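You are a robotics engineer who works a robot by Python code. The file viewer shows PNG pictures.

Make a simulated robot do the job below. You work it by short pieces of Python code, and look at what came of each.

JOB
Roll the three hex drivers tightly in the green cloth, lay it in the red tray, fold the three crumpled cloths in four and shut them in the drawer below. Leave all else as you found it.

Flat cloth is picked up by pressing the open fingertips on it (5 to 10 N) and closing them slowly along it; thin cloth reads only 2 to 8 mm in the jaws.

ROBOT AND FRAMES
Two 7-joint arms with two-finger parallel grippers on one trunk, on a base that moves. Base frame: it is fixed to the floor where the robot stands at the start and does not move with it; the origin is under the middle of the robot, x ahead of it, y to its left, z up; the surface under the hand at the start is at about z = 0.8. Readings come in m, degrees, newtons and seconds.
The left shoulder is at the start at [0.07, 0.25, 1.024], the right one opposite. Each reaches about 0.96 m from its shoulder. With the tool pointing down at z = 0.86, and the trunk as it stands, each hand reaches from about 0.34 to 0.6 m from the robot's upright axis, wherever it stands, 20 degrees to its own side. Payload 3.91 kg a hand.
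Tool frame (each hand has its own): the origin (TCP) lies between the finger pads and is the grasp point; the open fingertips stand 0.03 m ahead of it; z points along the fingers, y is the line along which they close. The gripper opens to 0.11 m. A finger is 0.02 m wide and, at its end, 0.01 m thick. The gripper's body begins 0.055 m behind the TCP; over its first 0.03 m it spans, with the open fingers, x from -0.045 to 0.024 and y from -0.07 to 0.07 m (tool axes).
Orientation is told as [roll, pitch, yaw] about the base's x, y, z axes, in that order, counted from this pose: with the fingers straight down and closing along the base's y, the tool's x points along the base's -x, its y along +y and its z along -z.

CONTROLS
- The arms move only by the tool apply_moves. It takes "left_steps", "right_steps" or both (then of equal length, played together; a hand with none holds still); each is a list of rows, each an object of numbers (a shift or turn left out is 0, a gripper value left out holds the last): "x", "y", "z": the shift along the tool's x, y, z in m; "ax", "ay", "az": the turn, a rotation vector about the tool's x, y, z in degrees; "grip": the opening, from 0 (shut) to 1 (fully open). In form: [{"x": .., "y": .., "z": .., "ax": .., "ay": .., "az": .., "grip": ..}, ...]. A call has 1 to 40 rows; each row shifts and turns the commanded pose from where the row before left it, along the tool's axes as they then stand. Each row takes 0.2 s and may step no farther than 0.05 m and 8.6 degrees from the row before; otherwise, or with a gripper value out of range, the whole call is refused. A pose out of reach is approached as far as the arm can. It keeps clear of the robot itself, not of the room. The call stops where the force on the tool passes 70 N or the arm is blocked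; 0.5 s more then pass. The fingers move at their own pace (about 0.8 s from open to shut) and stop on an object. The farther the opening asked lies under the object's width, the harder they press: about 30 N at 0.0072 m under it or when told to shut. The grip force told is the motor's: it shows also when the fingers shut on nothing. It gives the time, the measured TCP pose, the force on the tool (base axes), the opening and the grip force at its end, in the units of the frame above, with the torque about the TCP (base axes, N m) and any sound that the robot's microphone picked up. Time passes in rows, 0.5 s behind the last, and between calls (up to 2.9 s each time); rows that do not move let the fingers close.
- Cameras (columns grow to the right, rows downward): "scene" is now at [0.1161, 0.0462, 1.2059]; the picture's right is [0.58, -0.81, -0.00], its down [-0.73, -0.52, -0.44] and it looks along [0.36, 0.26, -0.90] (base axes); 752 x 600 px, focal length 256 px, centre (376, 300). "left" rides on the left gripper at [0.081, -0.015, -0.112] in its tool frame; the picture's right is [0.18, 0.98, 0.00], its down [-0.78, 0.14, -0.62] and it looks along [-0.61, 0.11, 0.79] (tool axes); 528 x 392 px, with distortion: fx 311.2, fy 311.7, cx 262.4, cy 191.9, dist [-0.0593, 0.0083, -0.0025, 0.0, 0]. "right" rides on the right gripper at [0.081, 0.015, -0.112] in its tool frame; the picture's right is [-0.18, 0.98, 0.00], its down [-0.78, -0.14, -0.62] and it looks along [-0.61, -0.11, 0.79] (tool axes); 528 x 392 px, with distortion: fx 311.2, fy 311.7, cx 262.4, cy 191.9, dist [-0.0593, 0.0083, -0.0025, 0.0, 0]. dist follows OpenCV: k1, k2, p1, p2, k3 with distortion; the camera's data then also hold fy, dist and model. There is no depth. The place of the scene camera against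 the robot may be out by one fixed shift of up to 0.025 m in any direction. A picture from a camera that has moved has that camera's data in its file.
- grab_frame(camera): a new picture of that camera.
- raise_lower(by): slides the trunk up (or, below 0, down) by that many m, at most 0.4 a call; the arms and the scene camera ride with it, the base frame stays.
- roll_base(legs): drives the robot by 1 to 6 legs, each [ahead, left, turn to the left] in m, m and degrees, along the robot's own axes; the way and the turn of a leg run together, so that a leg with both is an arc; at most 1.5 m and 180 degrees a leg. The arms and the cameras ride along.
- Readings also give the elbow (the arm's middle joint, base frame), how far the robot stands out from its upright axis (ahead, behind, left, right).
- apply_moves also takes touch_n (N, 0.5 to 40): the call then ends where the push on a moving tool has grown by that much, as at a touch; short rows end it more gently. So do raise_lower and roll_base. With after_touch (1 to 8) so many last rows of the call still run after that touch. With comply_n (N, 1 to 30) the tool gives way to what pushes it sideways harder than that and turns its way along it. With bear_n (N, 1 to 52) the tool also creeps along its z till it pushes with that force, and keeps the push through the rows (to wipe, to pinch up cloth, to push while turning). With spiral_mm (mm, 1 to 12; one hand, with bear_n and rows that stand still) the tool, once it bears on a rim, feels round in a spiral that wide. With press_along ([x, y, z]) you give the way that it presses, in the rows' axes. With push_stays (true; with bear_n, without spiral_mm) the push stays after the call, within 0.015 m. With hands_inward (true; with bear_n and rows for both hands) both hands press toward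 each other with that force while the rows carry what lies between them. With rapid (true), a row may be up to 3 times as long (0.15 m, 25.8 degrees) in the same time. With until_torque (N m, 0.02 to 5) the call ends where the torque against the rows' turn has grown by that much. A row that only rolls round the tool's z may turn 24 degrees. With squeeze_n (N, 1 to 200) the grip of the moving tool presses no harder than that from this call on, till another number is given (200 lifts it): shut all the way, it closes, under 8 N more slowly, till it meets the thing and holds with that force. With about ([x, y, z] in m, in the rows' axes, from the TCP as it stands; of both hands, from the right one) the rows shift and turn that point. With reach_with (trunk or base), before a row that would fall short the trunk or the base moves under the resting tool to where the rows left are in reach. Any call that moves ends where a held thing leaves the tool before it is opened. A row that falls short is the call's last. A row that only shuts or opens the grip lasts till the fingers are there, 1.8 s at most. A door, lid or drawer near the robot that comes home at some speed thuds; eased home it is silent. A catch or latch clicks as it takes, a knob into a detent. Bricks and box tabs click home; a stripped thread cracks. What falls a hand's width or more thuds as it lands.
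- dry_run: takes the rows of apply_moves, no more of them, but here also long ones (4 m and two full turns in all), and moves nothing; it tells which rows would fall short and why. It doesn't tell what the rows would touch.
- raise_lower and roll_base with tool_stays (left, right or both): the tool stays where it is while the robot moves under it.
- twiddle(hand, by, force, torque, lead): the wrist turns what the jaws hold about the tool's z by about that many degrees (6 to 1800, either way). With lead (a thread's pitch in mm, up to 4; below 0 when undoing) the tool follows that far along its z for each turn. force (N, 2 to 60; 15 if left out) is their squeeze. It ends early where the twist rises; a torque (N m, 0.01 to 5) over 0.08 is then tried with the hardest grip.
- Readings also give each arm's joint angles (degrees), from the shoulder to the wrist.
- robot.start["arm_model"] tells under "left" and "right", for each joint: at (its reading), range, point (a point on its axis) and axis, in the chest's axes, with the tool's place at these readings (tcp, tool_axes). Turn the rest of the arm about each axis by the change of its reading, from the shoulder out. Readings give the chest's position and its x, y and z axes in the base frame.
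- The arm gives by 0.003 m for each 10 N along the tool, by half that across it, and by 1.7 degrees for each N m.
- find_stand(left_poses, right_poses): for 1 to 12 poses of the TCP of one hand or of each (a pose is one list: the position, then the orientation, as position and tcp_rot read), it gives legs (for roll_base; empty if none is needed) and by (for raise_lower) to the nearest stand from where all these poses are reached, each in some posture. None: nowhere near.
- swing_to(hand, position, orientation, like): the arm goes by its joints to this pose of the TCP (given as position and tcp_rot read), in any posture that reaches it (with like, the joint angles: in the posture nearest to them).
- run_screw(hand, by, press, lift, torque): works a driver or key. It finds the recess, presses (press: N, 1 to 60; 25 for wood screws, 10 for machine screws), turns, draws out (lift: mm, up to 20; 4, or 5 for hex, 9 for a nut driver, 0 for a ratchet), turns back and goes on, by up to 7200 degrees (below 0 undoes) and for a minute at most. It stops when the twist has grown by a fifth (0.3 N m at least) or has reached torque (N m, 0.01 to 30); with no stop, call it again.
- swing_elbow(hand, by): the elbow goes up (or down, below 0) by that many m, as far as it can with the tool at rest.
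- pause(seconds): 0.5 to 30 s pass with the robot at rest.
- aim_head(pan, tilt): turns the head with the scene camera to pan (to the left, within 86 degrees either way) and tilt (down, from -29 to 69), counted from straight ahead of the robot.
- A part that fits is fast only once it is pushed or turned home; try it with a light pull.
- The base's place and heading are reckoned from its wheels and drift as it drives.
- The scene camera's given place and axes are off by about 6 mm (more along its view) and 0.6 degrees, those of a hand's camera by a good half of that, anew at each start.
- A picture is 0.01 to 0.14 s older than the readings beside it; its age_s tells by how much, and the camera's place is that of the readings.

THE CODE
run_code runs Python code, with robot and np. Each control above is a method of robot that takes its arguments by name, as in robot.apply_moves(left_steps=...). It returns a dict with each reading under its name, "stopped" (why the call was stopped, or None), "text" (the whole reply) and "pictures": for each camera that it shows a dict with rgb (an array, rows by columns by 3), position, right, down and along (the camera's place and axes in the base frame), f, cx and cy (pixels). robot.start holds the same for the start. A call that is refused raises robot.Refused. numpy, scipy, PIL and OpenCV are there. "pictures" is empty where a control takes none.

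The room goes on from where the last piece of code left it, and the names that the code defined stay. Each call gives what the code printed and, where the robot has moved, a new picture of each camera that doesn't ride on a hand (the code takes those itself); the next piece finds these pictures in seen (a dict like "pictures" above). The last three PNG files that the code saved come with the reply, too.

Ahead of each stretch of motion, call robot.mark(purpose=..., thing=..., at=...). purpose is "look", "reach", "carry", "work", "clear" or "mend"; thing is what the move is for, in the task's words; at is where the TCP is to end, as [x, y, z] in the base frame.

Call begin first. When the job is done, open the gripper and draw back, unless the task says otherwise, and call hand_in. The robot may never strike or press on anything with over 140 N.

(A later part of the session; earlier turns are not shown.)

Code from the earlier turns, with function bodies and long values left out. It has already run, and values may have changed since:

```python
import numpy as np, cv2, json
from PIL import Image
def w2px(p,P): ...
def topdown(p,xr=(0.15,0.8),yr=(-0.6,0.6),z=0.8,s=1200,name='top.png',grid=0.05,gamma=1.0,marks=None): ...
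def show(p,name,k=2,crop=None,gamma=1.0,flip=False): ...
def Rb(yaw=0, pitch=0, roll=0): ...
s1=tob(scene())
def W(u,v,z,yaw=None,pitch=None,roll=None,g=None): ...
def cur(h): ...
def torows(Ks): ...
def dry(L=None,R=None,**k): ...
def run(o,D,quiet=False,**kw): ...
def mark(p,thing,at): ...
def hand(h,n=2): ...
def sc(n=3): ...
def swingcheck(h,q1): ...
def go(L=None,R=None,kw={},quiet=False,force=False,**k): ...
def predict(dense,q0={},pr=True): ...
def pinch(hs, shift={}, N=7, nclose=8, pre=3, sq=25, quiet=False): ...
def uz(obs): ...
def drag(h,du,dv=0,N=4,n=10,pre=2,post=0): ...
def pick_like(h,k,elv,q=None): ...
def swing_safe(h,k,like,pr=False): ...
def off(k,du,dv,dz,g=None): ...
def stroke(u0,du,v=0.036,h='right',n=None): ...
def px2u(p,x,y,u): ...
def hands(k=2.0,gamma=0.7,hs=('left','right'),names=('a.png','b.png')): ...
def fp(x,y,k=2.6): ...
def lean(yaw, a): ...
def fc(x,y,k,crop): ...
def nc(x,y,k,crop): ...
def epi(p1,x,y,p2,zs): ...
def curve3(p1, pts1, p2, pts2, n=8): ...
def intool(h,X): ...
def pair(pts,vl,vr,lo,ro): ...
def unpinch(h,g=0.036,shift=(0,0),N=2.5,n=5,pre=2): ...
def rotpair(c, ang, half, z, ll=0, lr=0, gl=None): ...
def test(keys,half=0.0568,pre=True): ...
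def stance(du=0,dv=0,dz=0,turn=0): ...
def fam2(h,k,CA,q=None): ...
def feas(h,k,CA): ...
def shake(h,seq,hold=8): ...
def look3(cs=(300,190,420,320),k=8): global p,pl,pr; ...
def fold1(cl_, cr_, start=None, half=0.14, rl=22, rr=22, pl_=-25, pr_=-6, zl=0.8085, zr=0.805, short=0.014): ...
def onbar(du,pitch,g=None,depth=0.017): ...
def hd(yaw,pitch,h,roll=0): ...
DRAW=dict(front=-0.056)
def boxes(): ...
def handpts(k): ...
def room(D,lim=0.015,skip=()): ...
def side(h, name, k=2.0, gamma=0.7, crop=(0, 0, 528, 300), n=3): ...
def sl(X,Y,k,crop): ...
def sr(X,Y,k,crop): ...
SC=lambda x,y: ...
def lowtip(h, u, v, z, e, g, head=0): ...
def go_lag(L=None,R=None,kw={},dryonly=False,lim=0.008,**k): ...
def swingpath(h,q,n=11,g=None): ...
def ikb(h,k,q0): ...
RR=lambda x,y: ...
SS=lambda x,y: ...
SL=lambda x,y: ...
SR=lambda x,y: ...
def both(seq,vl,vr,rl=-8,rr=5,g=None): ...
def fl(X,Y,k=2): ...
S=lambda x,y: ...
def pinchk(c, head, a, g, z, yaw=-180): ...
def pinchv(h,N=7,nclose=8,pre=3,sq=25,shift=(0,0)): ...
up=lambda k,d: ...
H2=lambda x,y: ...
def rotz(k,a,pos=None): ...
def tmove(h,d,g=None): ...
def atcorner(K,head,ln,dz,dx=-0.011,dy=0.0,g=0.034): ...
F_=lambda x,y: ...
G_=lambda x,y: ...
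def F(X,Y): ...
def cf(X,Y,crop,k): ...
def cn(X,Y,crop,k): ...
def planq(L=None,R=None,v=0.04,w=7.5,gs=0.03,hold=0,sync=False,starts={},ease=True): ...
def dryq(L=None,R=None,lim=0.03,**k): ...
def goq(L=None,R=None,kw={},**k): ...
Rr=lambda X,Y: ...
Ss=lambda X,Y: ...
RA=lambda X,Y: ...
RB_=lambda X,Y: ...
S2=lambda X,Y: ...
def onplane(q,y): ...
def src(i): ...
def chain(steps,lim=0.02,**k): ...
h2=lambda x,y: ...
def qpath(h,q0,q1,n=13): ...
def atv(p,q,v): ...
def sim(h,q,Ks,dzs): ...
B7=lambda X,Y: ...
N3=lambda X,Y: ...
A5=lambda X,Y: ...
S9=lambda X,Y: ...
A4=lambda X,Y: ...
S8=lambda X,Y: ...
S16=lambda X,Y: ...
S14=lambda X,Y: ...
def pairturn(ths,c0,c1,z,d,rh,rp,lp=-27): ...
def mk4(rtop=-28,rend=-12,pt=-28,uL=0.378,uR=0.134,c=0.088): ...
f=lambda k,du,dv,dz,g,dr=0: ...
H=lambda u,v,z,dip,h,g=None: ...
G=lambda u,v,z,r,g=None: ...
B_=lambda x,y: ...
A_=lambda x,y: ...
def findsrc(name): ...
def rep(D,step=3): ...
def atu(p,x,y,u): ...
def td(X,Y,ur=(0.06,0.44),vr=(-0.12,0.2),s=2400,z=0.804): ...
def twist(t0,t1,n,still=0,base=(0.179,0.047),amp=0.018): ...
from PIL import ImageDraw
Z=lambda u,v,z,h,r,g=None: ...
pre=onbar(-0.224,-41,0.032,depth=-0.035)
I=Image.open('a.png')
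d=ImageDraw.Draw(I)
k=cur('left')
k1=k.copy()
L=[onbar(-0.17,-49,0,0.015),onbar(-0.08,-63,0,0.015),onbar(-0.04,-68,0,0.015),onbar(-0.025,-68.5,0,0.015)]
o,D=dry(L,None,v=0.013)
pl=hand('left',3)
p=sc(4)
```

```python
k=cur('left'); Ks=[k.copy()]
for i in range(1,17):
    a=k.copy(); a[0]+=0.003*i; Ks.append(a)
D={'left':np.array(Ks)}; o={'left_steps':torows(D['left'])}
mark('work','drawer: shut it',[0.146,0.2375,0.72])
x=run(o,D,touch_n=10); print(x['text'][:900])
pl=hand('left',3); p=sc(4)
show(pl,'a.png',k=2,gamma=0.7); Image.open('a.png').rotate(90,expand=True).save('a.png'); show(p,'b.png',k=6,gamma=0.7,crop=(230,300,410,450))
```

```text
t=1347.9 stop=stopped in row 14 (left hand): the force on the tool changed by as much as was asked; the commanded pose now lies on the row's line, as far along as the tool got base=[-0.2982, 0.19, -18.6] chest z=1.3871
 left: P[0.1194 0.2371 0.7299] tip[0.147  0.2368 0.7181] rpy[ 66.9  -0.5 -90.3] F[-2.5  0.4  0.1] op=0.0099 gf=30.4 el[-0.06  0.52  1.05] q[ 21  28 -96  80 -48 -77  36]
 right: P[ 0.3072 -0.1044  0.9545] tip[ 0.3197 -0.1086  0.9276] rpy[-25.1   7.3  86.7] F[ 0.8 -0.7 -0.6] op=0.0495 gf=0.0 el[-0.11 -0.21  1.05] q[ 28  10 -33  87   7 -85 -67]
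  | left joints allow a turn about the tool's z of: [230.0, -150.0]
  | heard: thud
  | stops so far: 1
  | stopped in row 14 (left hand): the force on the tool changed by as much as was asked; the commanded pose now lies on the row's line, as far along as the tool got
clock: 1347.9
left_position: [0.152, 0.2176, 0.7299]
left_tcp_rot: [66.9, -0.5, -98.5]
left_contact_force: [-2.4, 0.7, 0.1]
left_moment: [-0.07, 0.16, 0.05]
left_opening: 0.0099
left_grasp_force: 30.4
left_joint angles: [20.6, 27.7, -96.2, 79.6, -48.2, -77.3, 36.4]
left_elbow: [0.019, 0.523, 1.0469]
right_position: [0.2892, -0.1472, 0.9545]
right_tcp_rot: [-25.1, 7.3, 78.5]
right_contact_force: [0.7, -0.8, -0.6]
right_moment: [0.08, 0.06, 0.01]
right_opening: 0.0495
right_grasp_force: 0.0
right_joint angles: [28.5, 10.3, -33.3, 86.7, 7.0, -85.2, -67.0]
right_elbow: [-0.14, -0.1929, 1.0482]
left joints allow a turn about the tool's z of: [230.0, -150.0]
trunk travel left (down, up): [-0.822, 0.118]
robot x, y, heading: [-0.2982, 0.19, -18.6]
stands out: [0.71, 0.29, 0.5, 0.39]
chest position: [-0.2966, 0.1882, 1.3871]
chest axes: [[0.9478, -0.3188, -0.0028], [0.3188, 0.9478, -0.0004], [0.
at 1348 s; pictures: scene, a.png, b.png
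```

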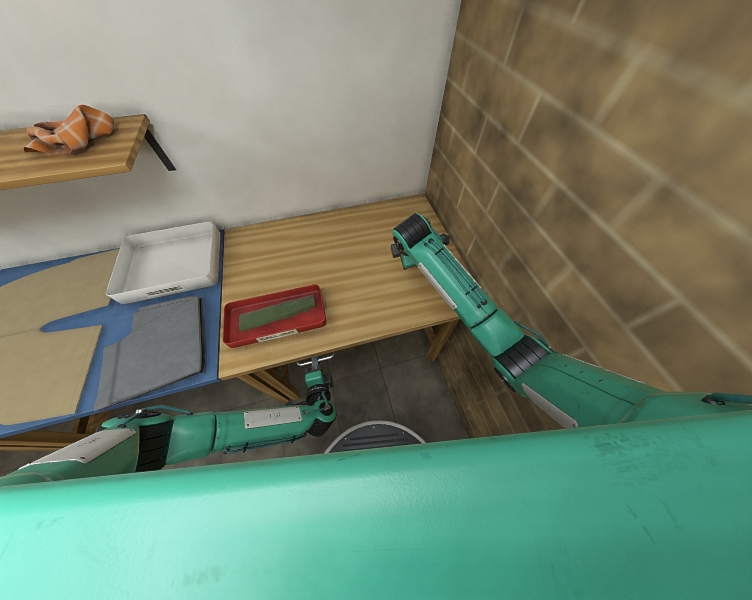

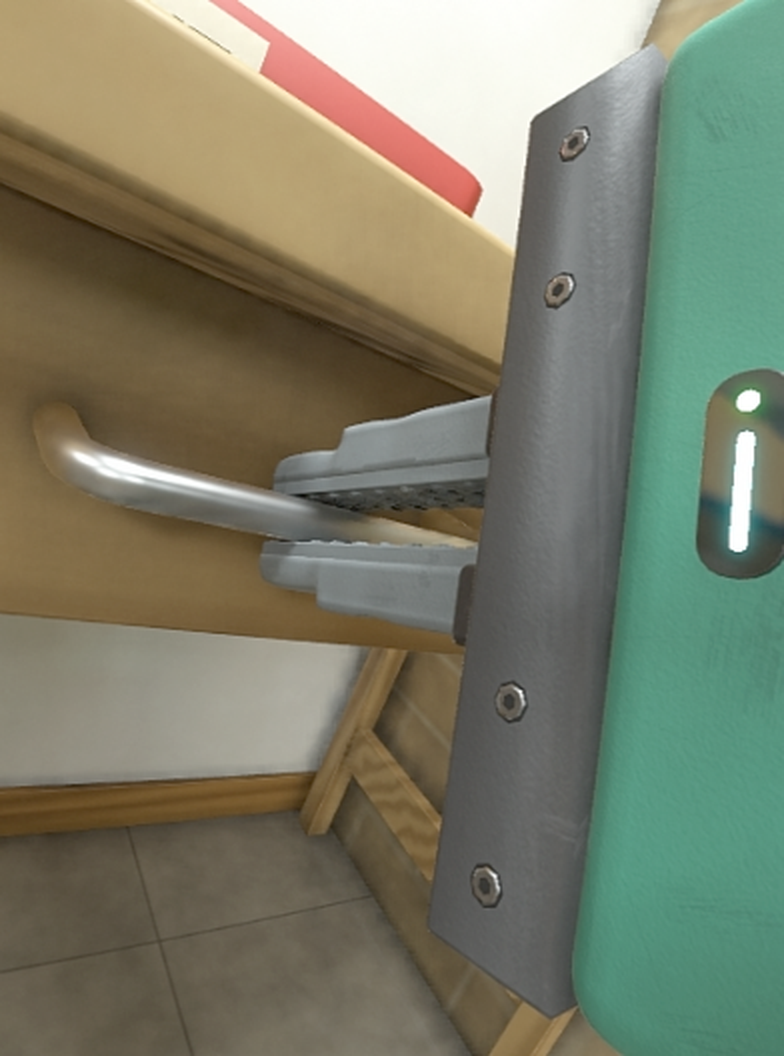

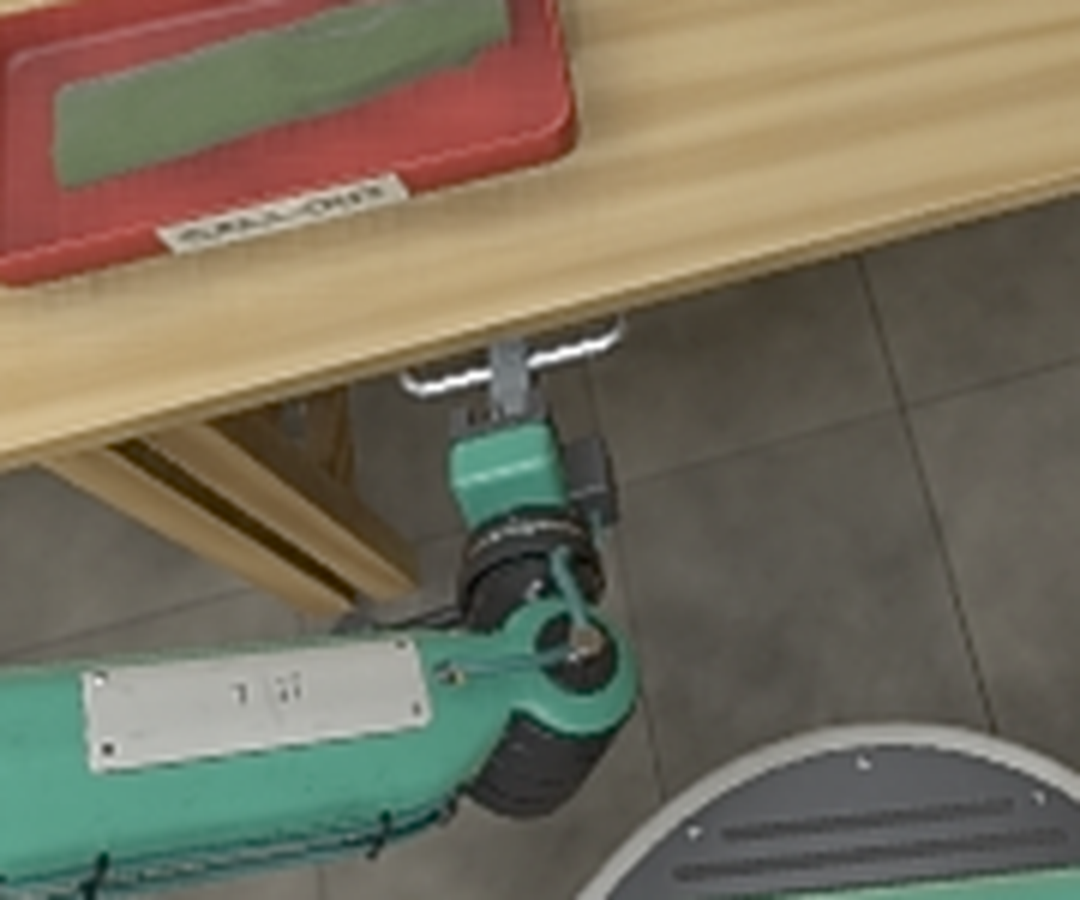

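```python
k=cur('left'); z=Rb(*k[3:6])[:,2]
L=[W(*(k[:3]-0.001*z),*k[3:6],0.028),W(*(k[:3]-0.045*z),*k[3:6],0.03),W(0.045,0.245,0.775,-90,-58,0,0.05),W(0.02,0.27,0.87,-90,-42,0,0.08)]
DRAW['front']=0.168
o,D=dry(L,None,v=0.025,gs=0.012); room(D,0.02)
mark('clear','drawer handle',[0.02,0.27,0.87])
go(L[:3],None,v=0.022,gs=0.012)
pl=hand('left',3); p=sc(6)
show(pl,'a.png',k=2,gamma=0.7); I=Image.open('a.png'); d=ImageDraw.Draw(I)
for v in (0.19,0.2375,0.285):
    q=(w2px(pl,np.array([0.130,v,0.7255]))+0.5)*2; d.ellipse([q[0]-4,q[1]-4,q[0]+4,q[1]+4],outline='red',width=2)
I.rotate(90,expand=True).save('a.png')
show(p,'b.png',k=6,gamma=0.7,crop=(210,260,410,420))
```

```text
13 rows: every row is in reach
 model left err 0.0 elbow v 0.52 0.63 zmin 1.05 j6 90 end [-0.07  0.63  1.11] [ 19.  46. -94. 127. -24. -90.  14.]
  shelf distance 0.584
  left {'fingers/drawer front': (0.0128, 3), 'fingers/bench': (0.0134, 3)}
t=1350.8 stop=None base=[-0.2984, 0.1901, -18.6] chest z=1.3867
 left: P[0.0198 0.2448 0.7901] tip[0.0453 0.2449 0.7743] rpy[ 58.2   0.3 -90. ] F[ 0.4 -0.4  0. ] op=0.0498 gf=0.0 el[-0.08  0.57  1.06] q[ 16  35 -98 102 -44 -87  26]
 right: P[ 0.3071 -0.1043  0.9545] tip[ 0.3196 -0.1085  0.9276] rpy[-25.1   7.4  86.7] F[ 0.7 -0.6 -0.2] op=0.0495 gf=0.1 el[-0.11 -0.21  1.05] q[ 28  10 -33  87   7 -85 -67]
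  | left joints allow a turn about the tool's z of: [230.0, -180.0]
  | stops so far: 1
at 1351 s; pictures: scene, a.png, b.png
```

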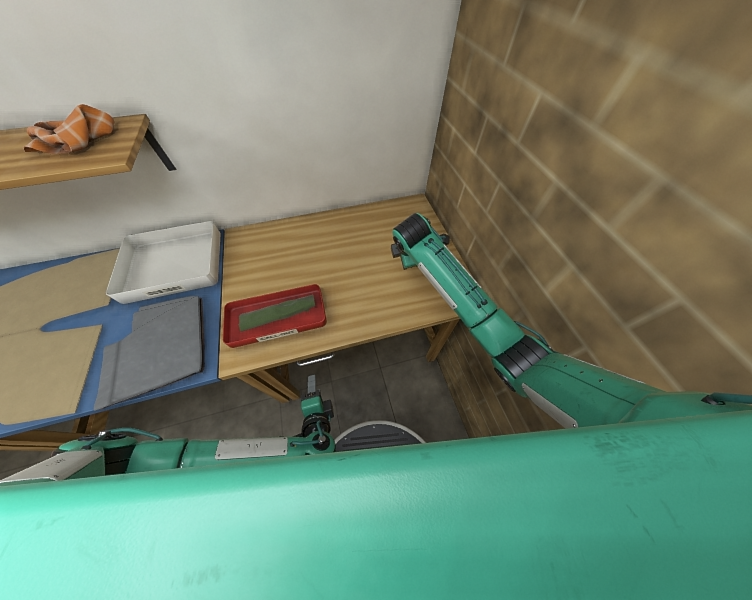

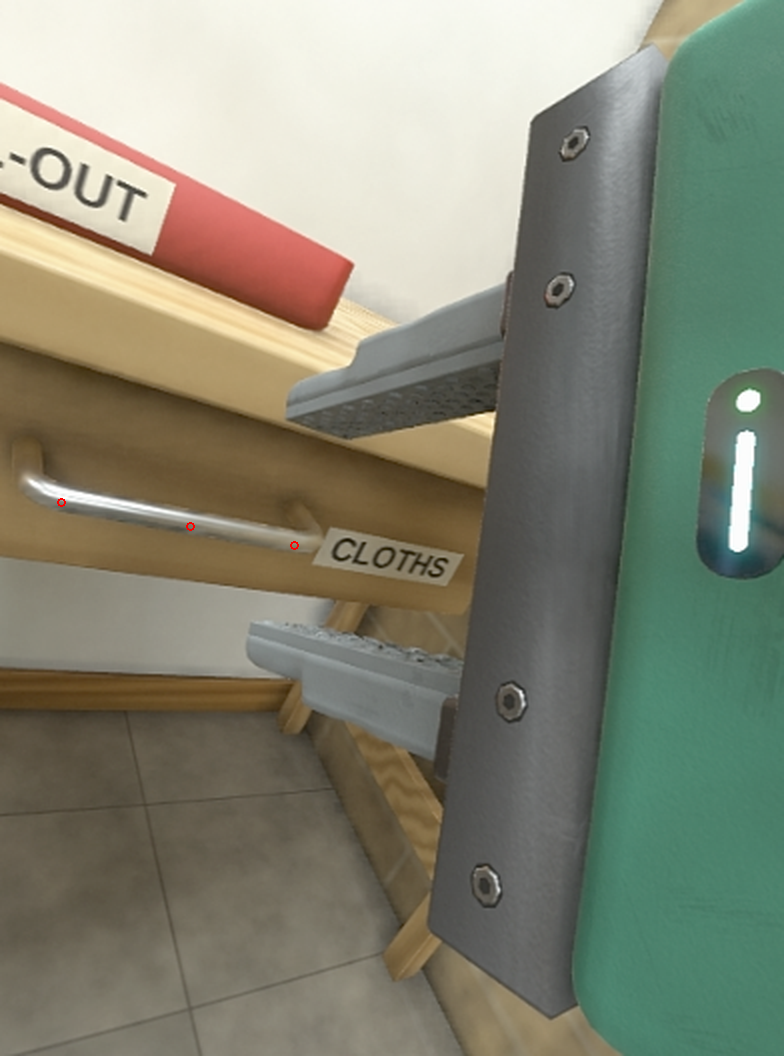

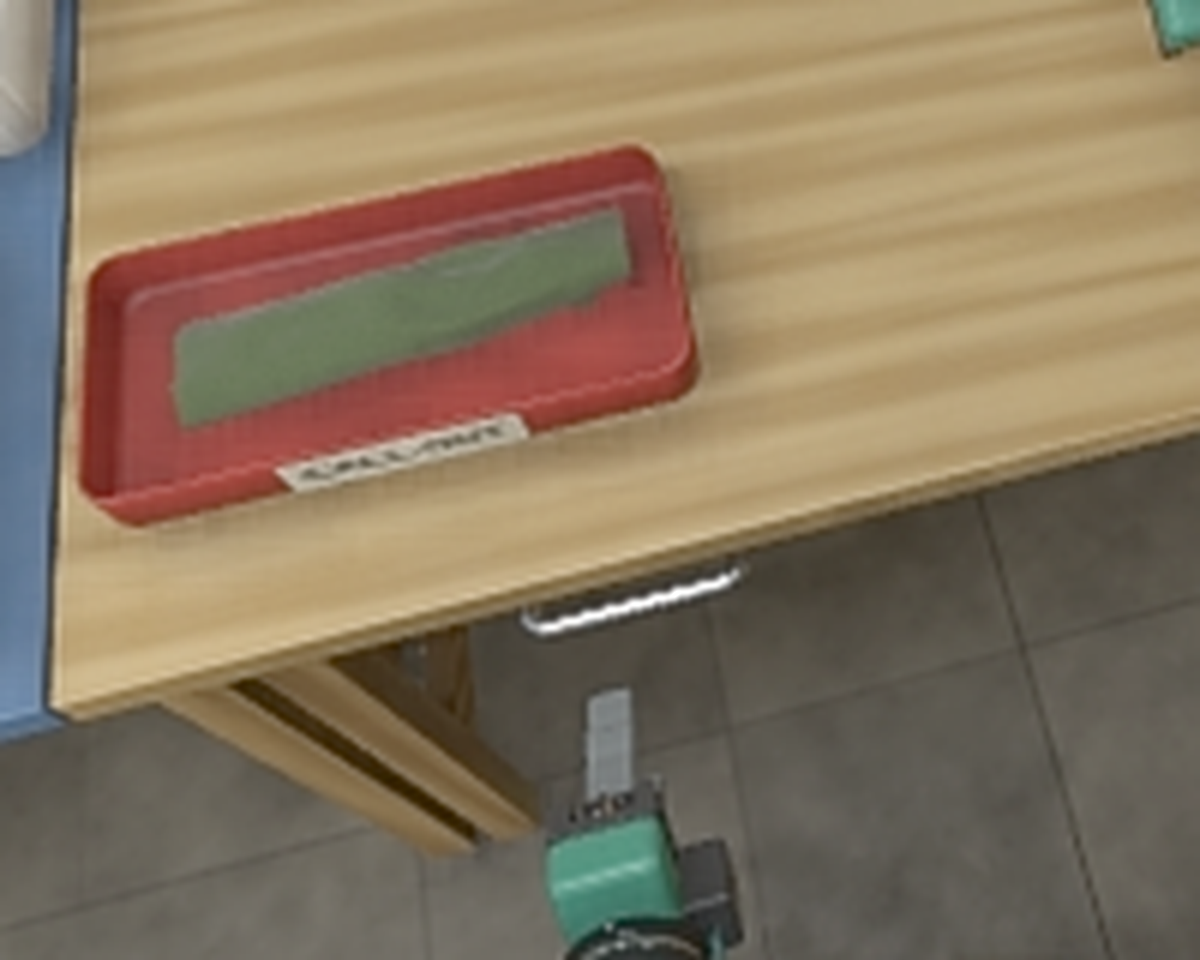

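```python
kr=cur('right')
L=[W(0.02,0.27,0.88,-90,-42,0,0.10)]
R=[W(0.30,-0.10,0.97,90,-25,-8,0.10)]
o,D=dry(L,R,v=0.03,gs=0.015); room(D,0.03)
mark('clear','both hands',[0.02,0.27,0.88])
go(L,R,v=0.03,gs=0.015)
p=sc(8)
show(p,'a.png',k=2,gamma=0.8)
topdown(s1,(0.1,0.85),(-0.4,1.1),0.803,900,'b.png',0.05,0.9); topdown(p,(0.1,0.85),(-0.4,1.1),0.803,900,'c.png',0.05,0.9)
```

```text
6 rows: every row is in reach
 model left err 0.0 elbow v 0.57 0.63 zmin 1.06 j6 91 end [-0.07  0.63  1.11] [ 20.  46. -94. 129. -24. -91.  13.]
 model right err 0.0002 elbow v -0.21 -0.21 zmin 1.05 j6 92 end [-0.11 -0.21  1.05] [ 28.  11. -33.  94.   7. -92. -66.]
  shelf distance 0.581
  left {}
  right {}
  hands apart 0.317 6
t=1352.9 stop=None base=[-0.2985, 0.1901, -18.6] chest z=1.3871
 left: P[-0.0004  0.2701  0.9022] tip[0.0197 0.27   0.88  ] rpy[ 42.2   0.1 -90.3] F[ 0.1 -0.3 -0.2] op=0.0999 gf=0.1 el[-0.07  0.63  1.11] q[ 20  46 -94 129 -25 -92  13]
 right: P[ 0.2872 -0.0959  0.997 ] tip[ 0.2997 -0.1     0.97  ] rpy[-25.    7.   86.7] F[ 0.8 -0.5 -0.4] op=0.0996 gf=0.0 el[-0.11 -0.21  1.05] q[ 28  11 -33  94   8 -92 -66]
  | left joints allow a turn about the tool's z of: [230.0, -240.0]
  | right joints allow a turn about the tool's z of: [80.0, -170.0]
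  | stops so far: 1
at 1353 s; pictures: scene, a.png, b.png, c.png
```

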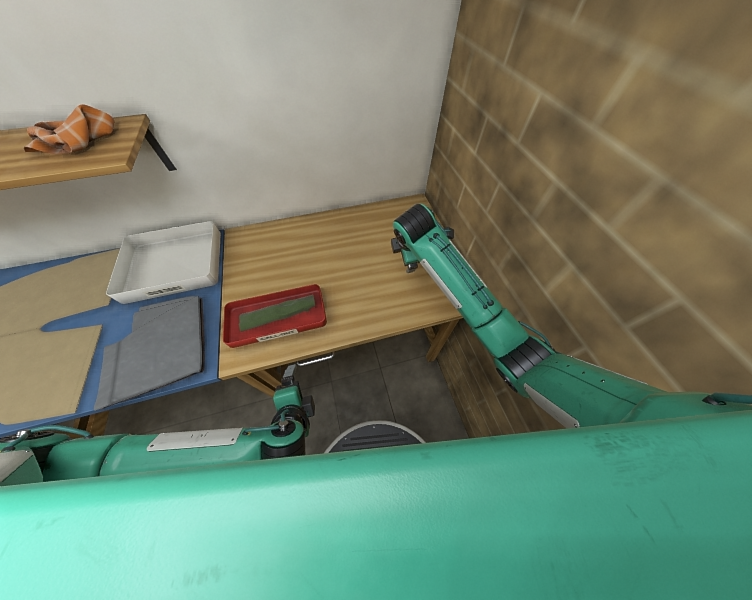

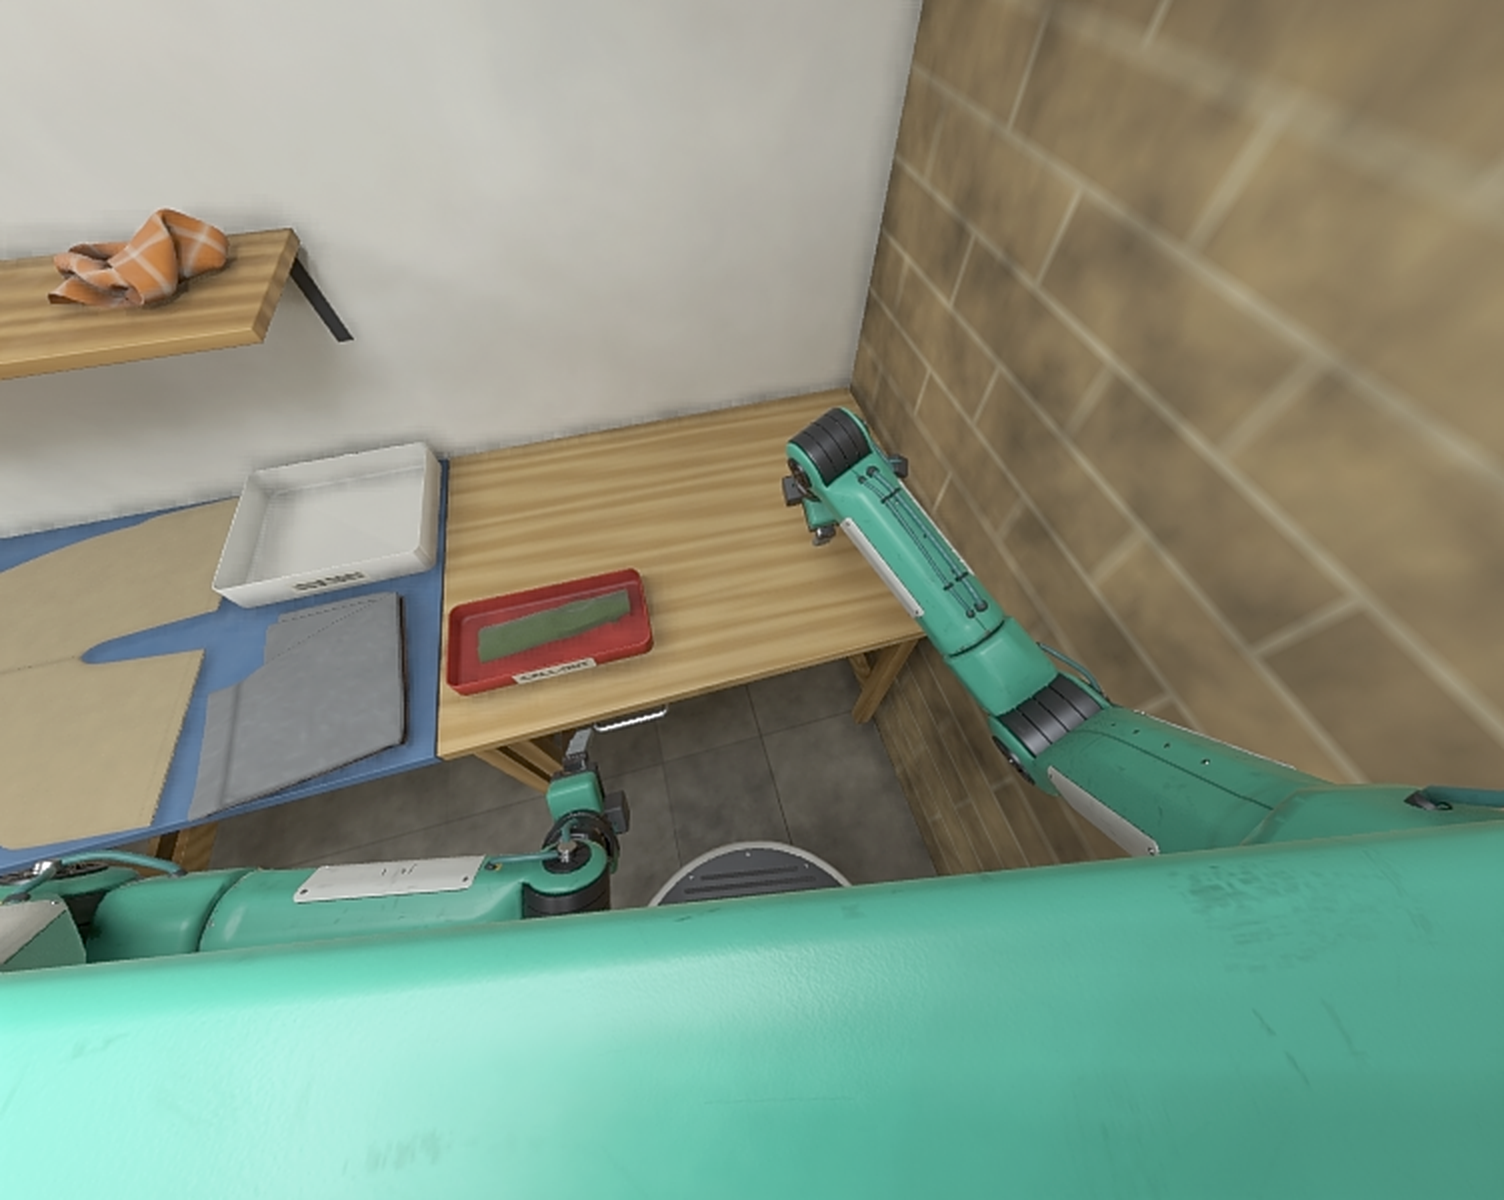

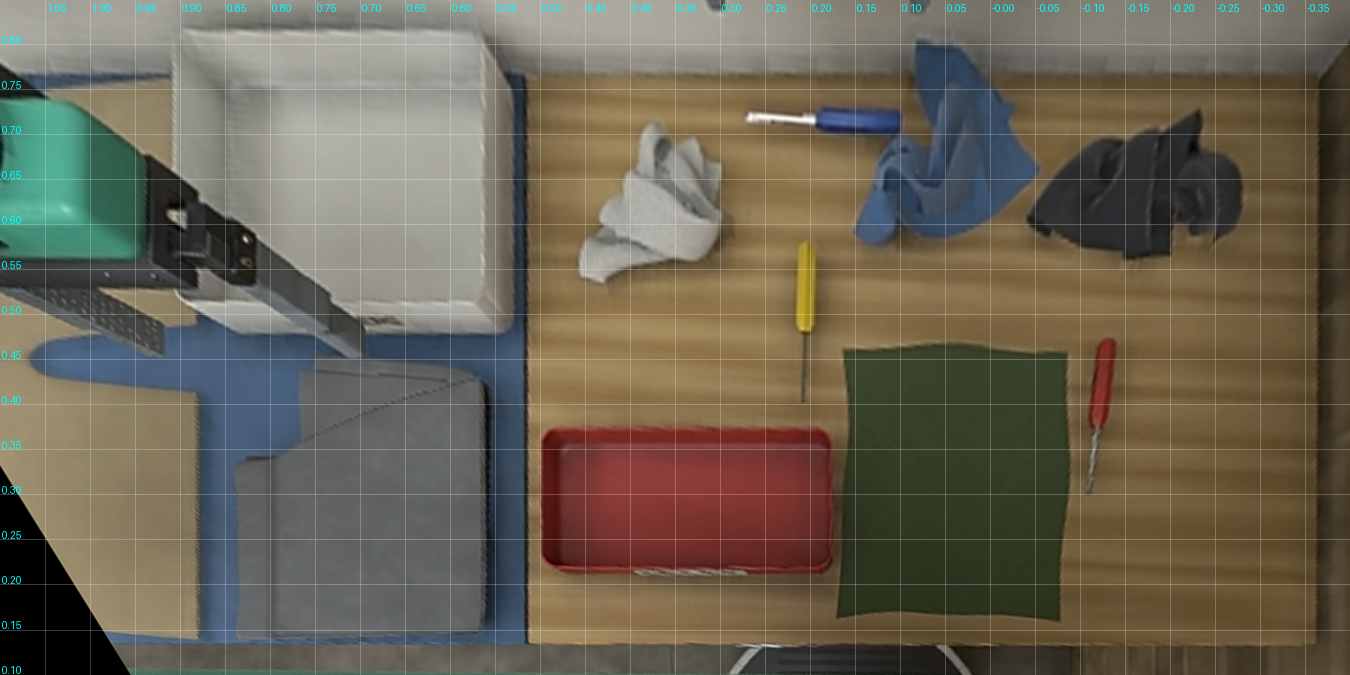

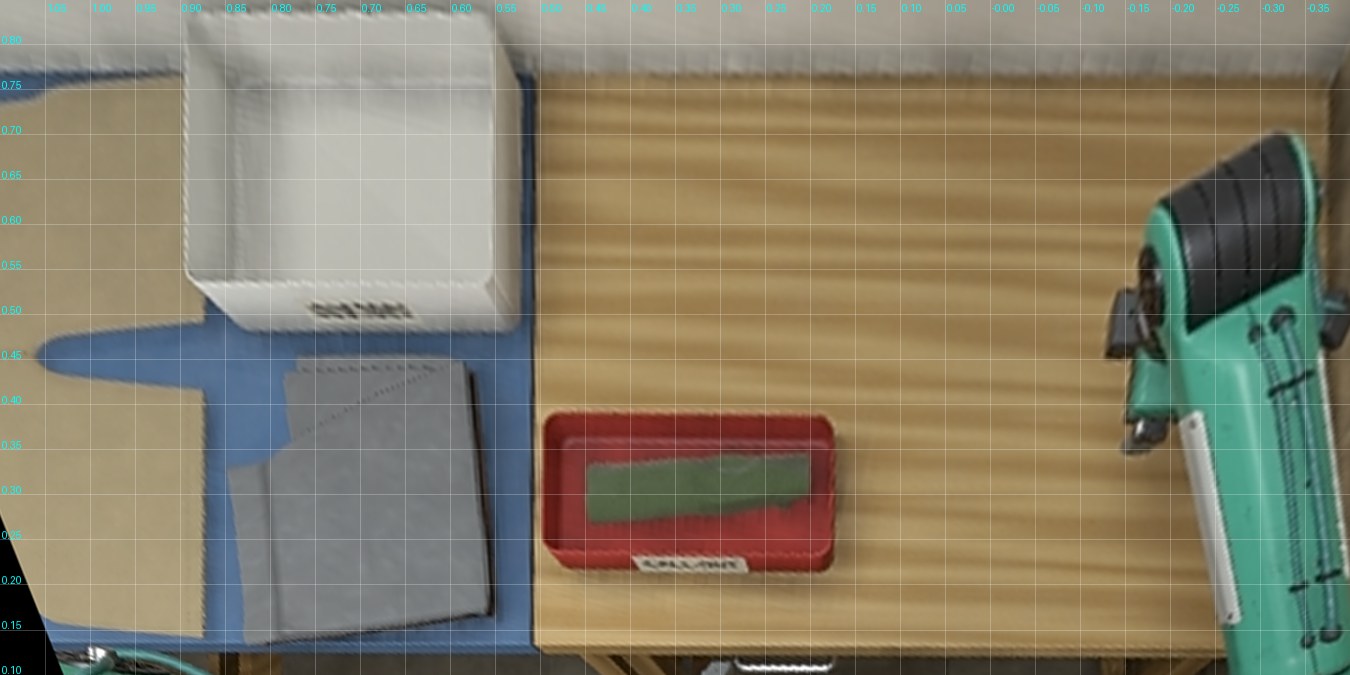

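Request:
hand_in()

```text
Handed in.
```

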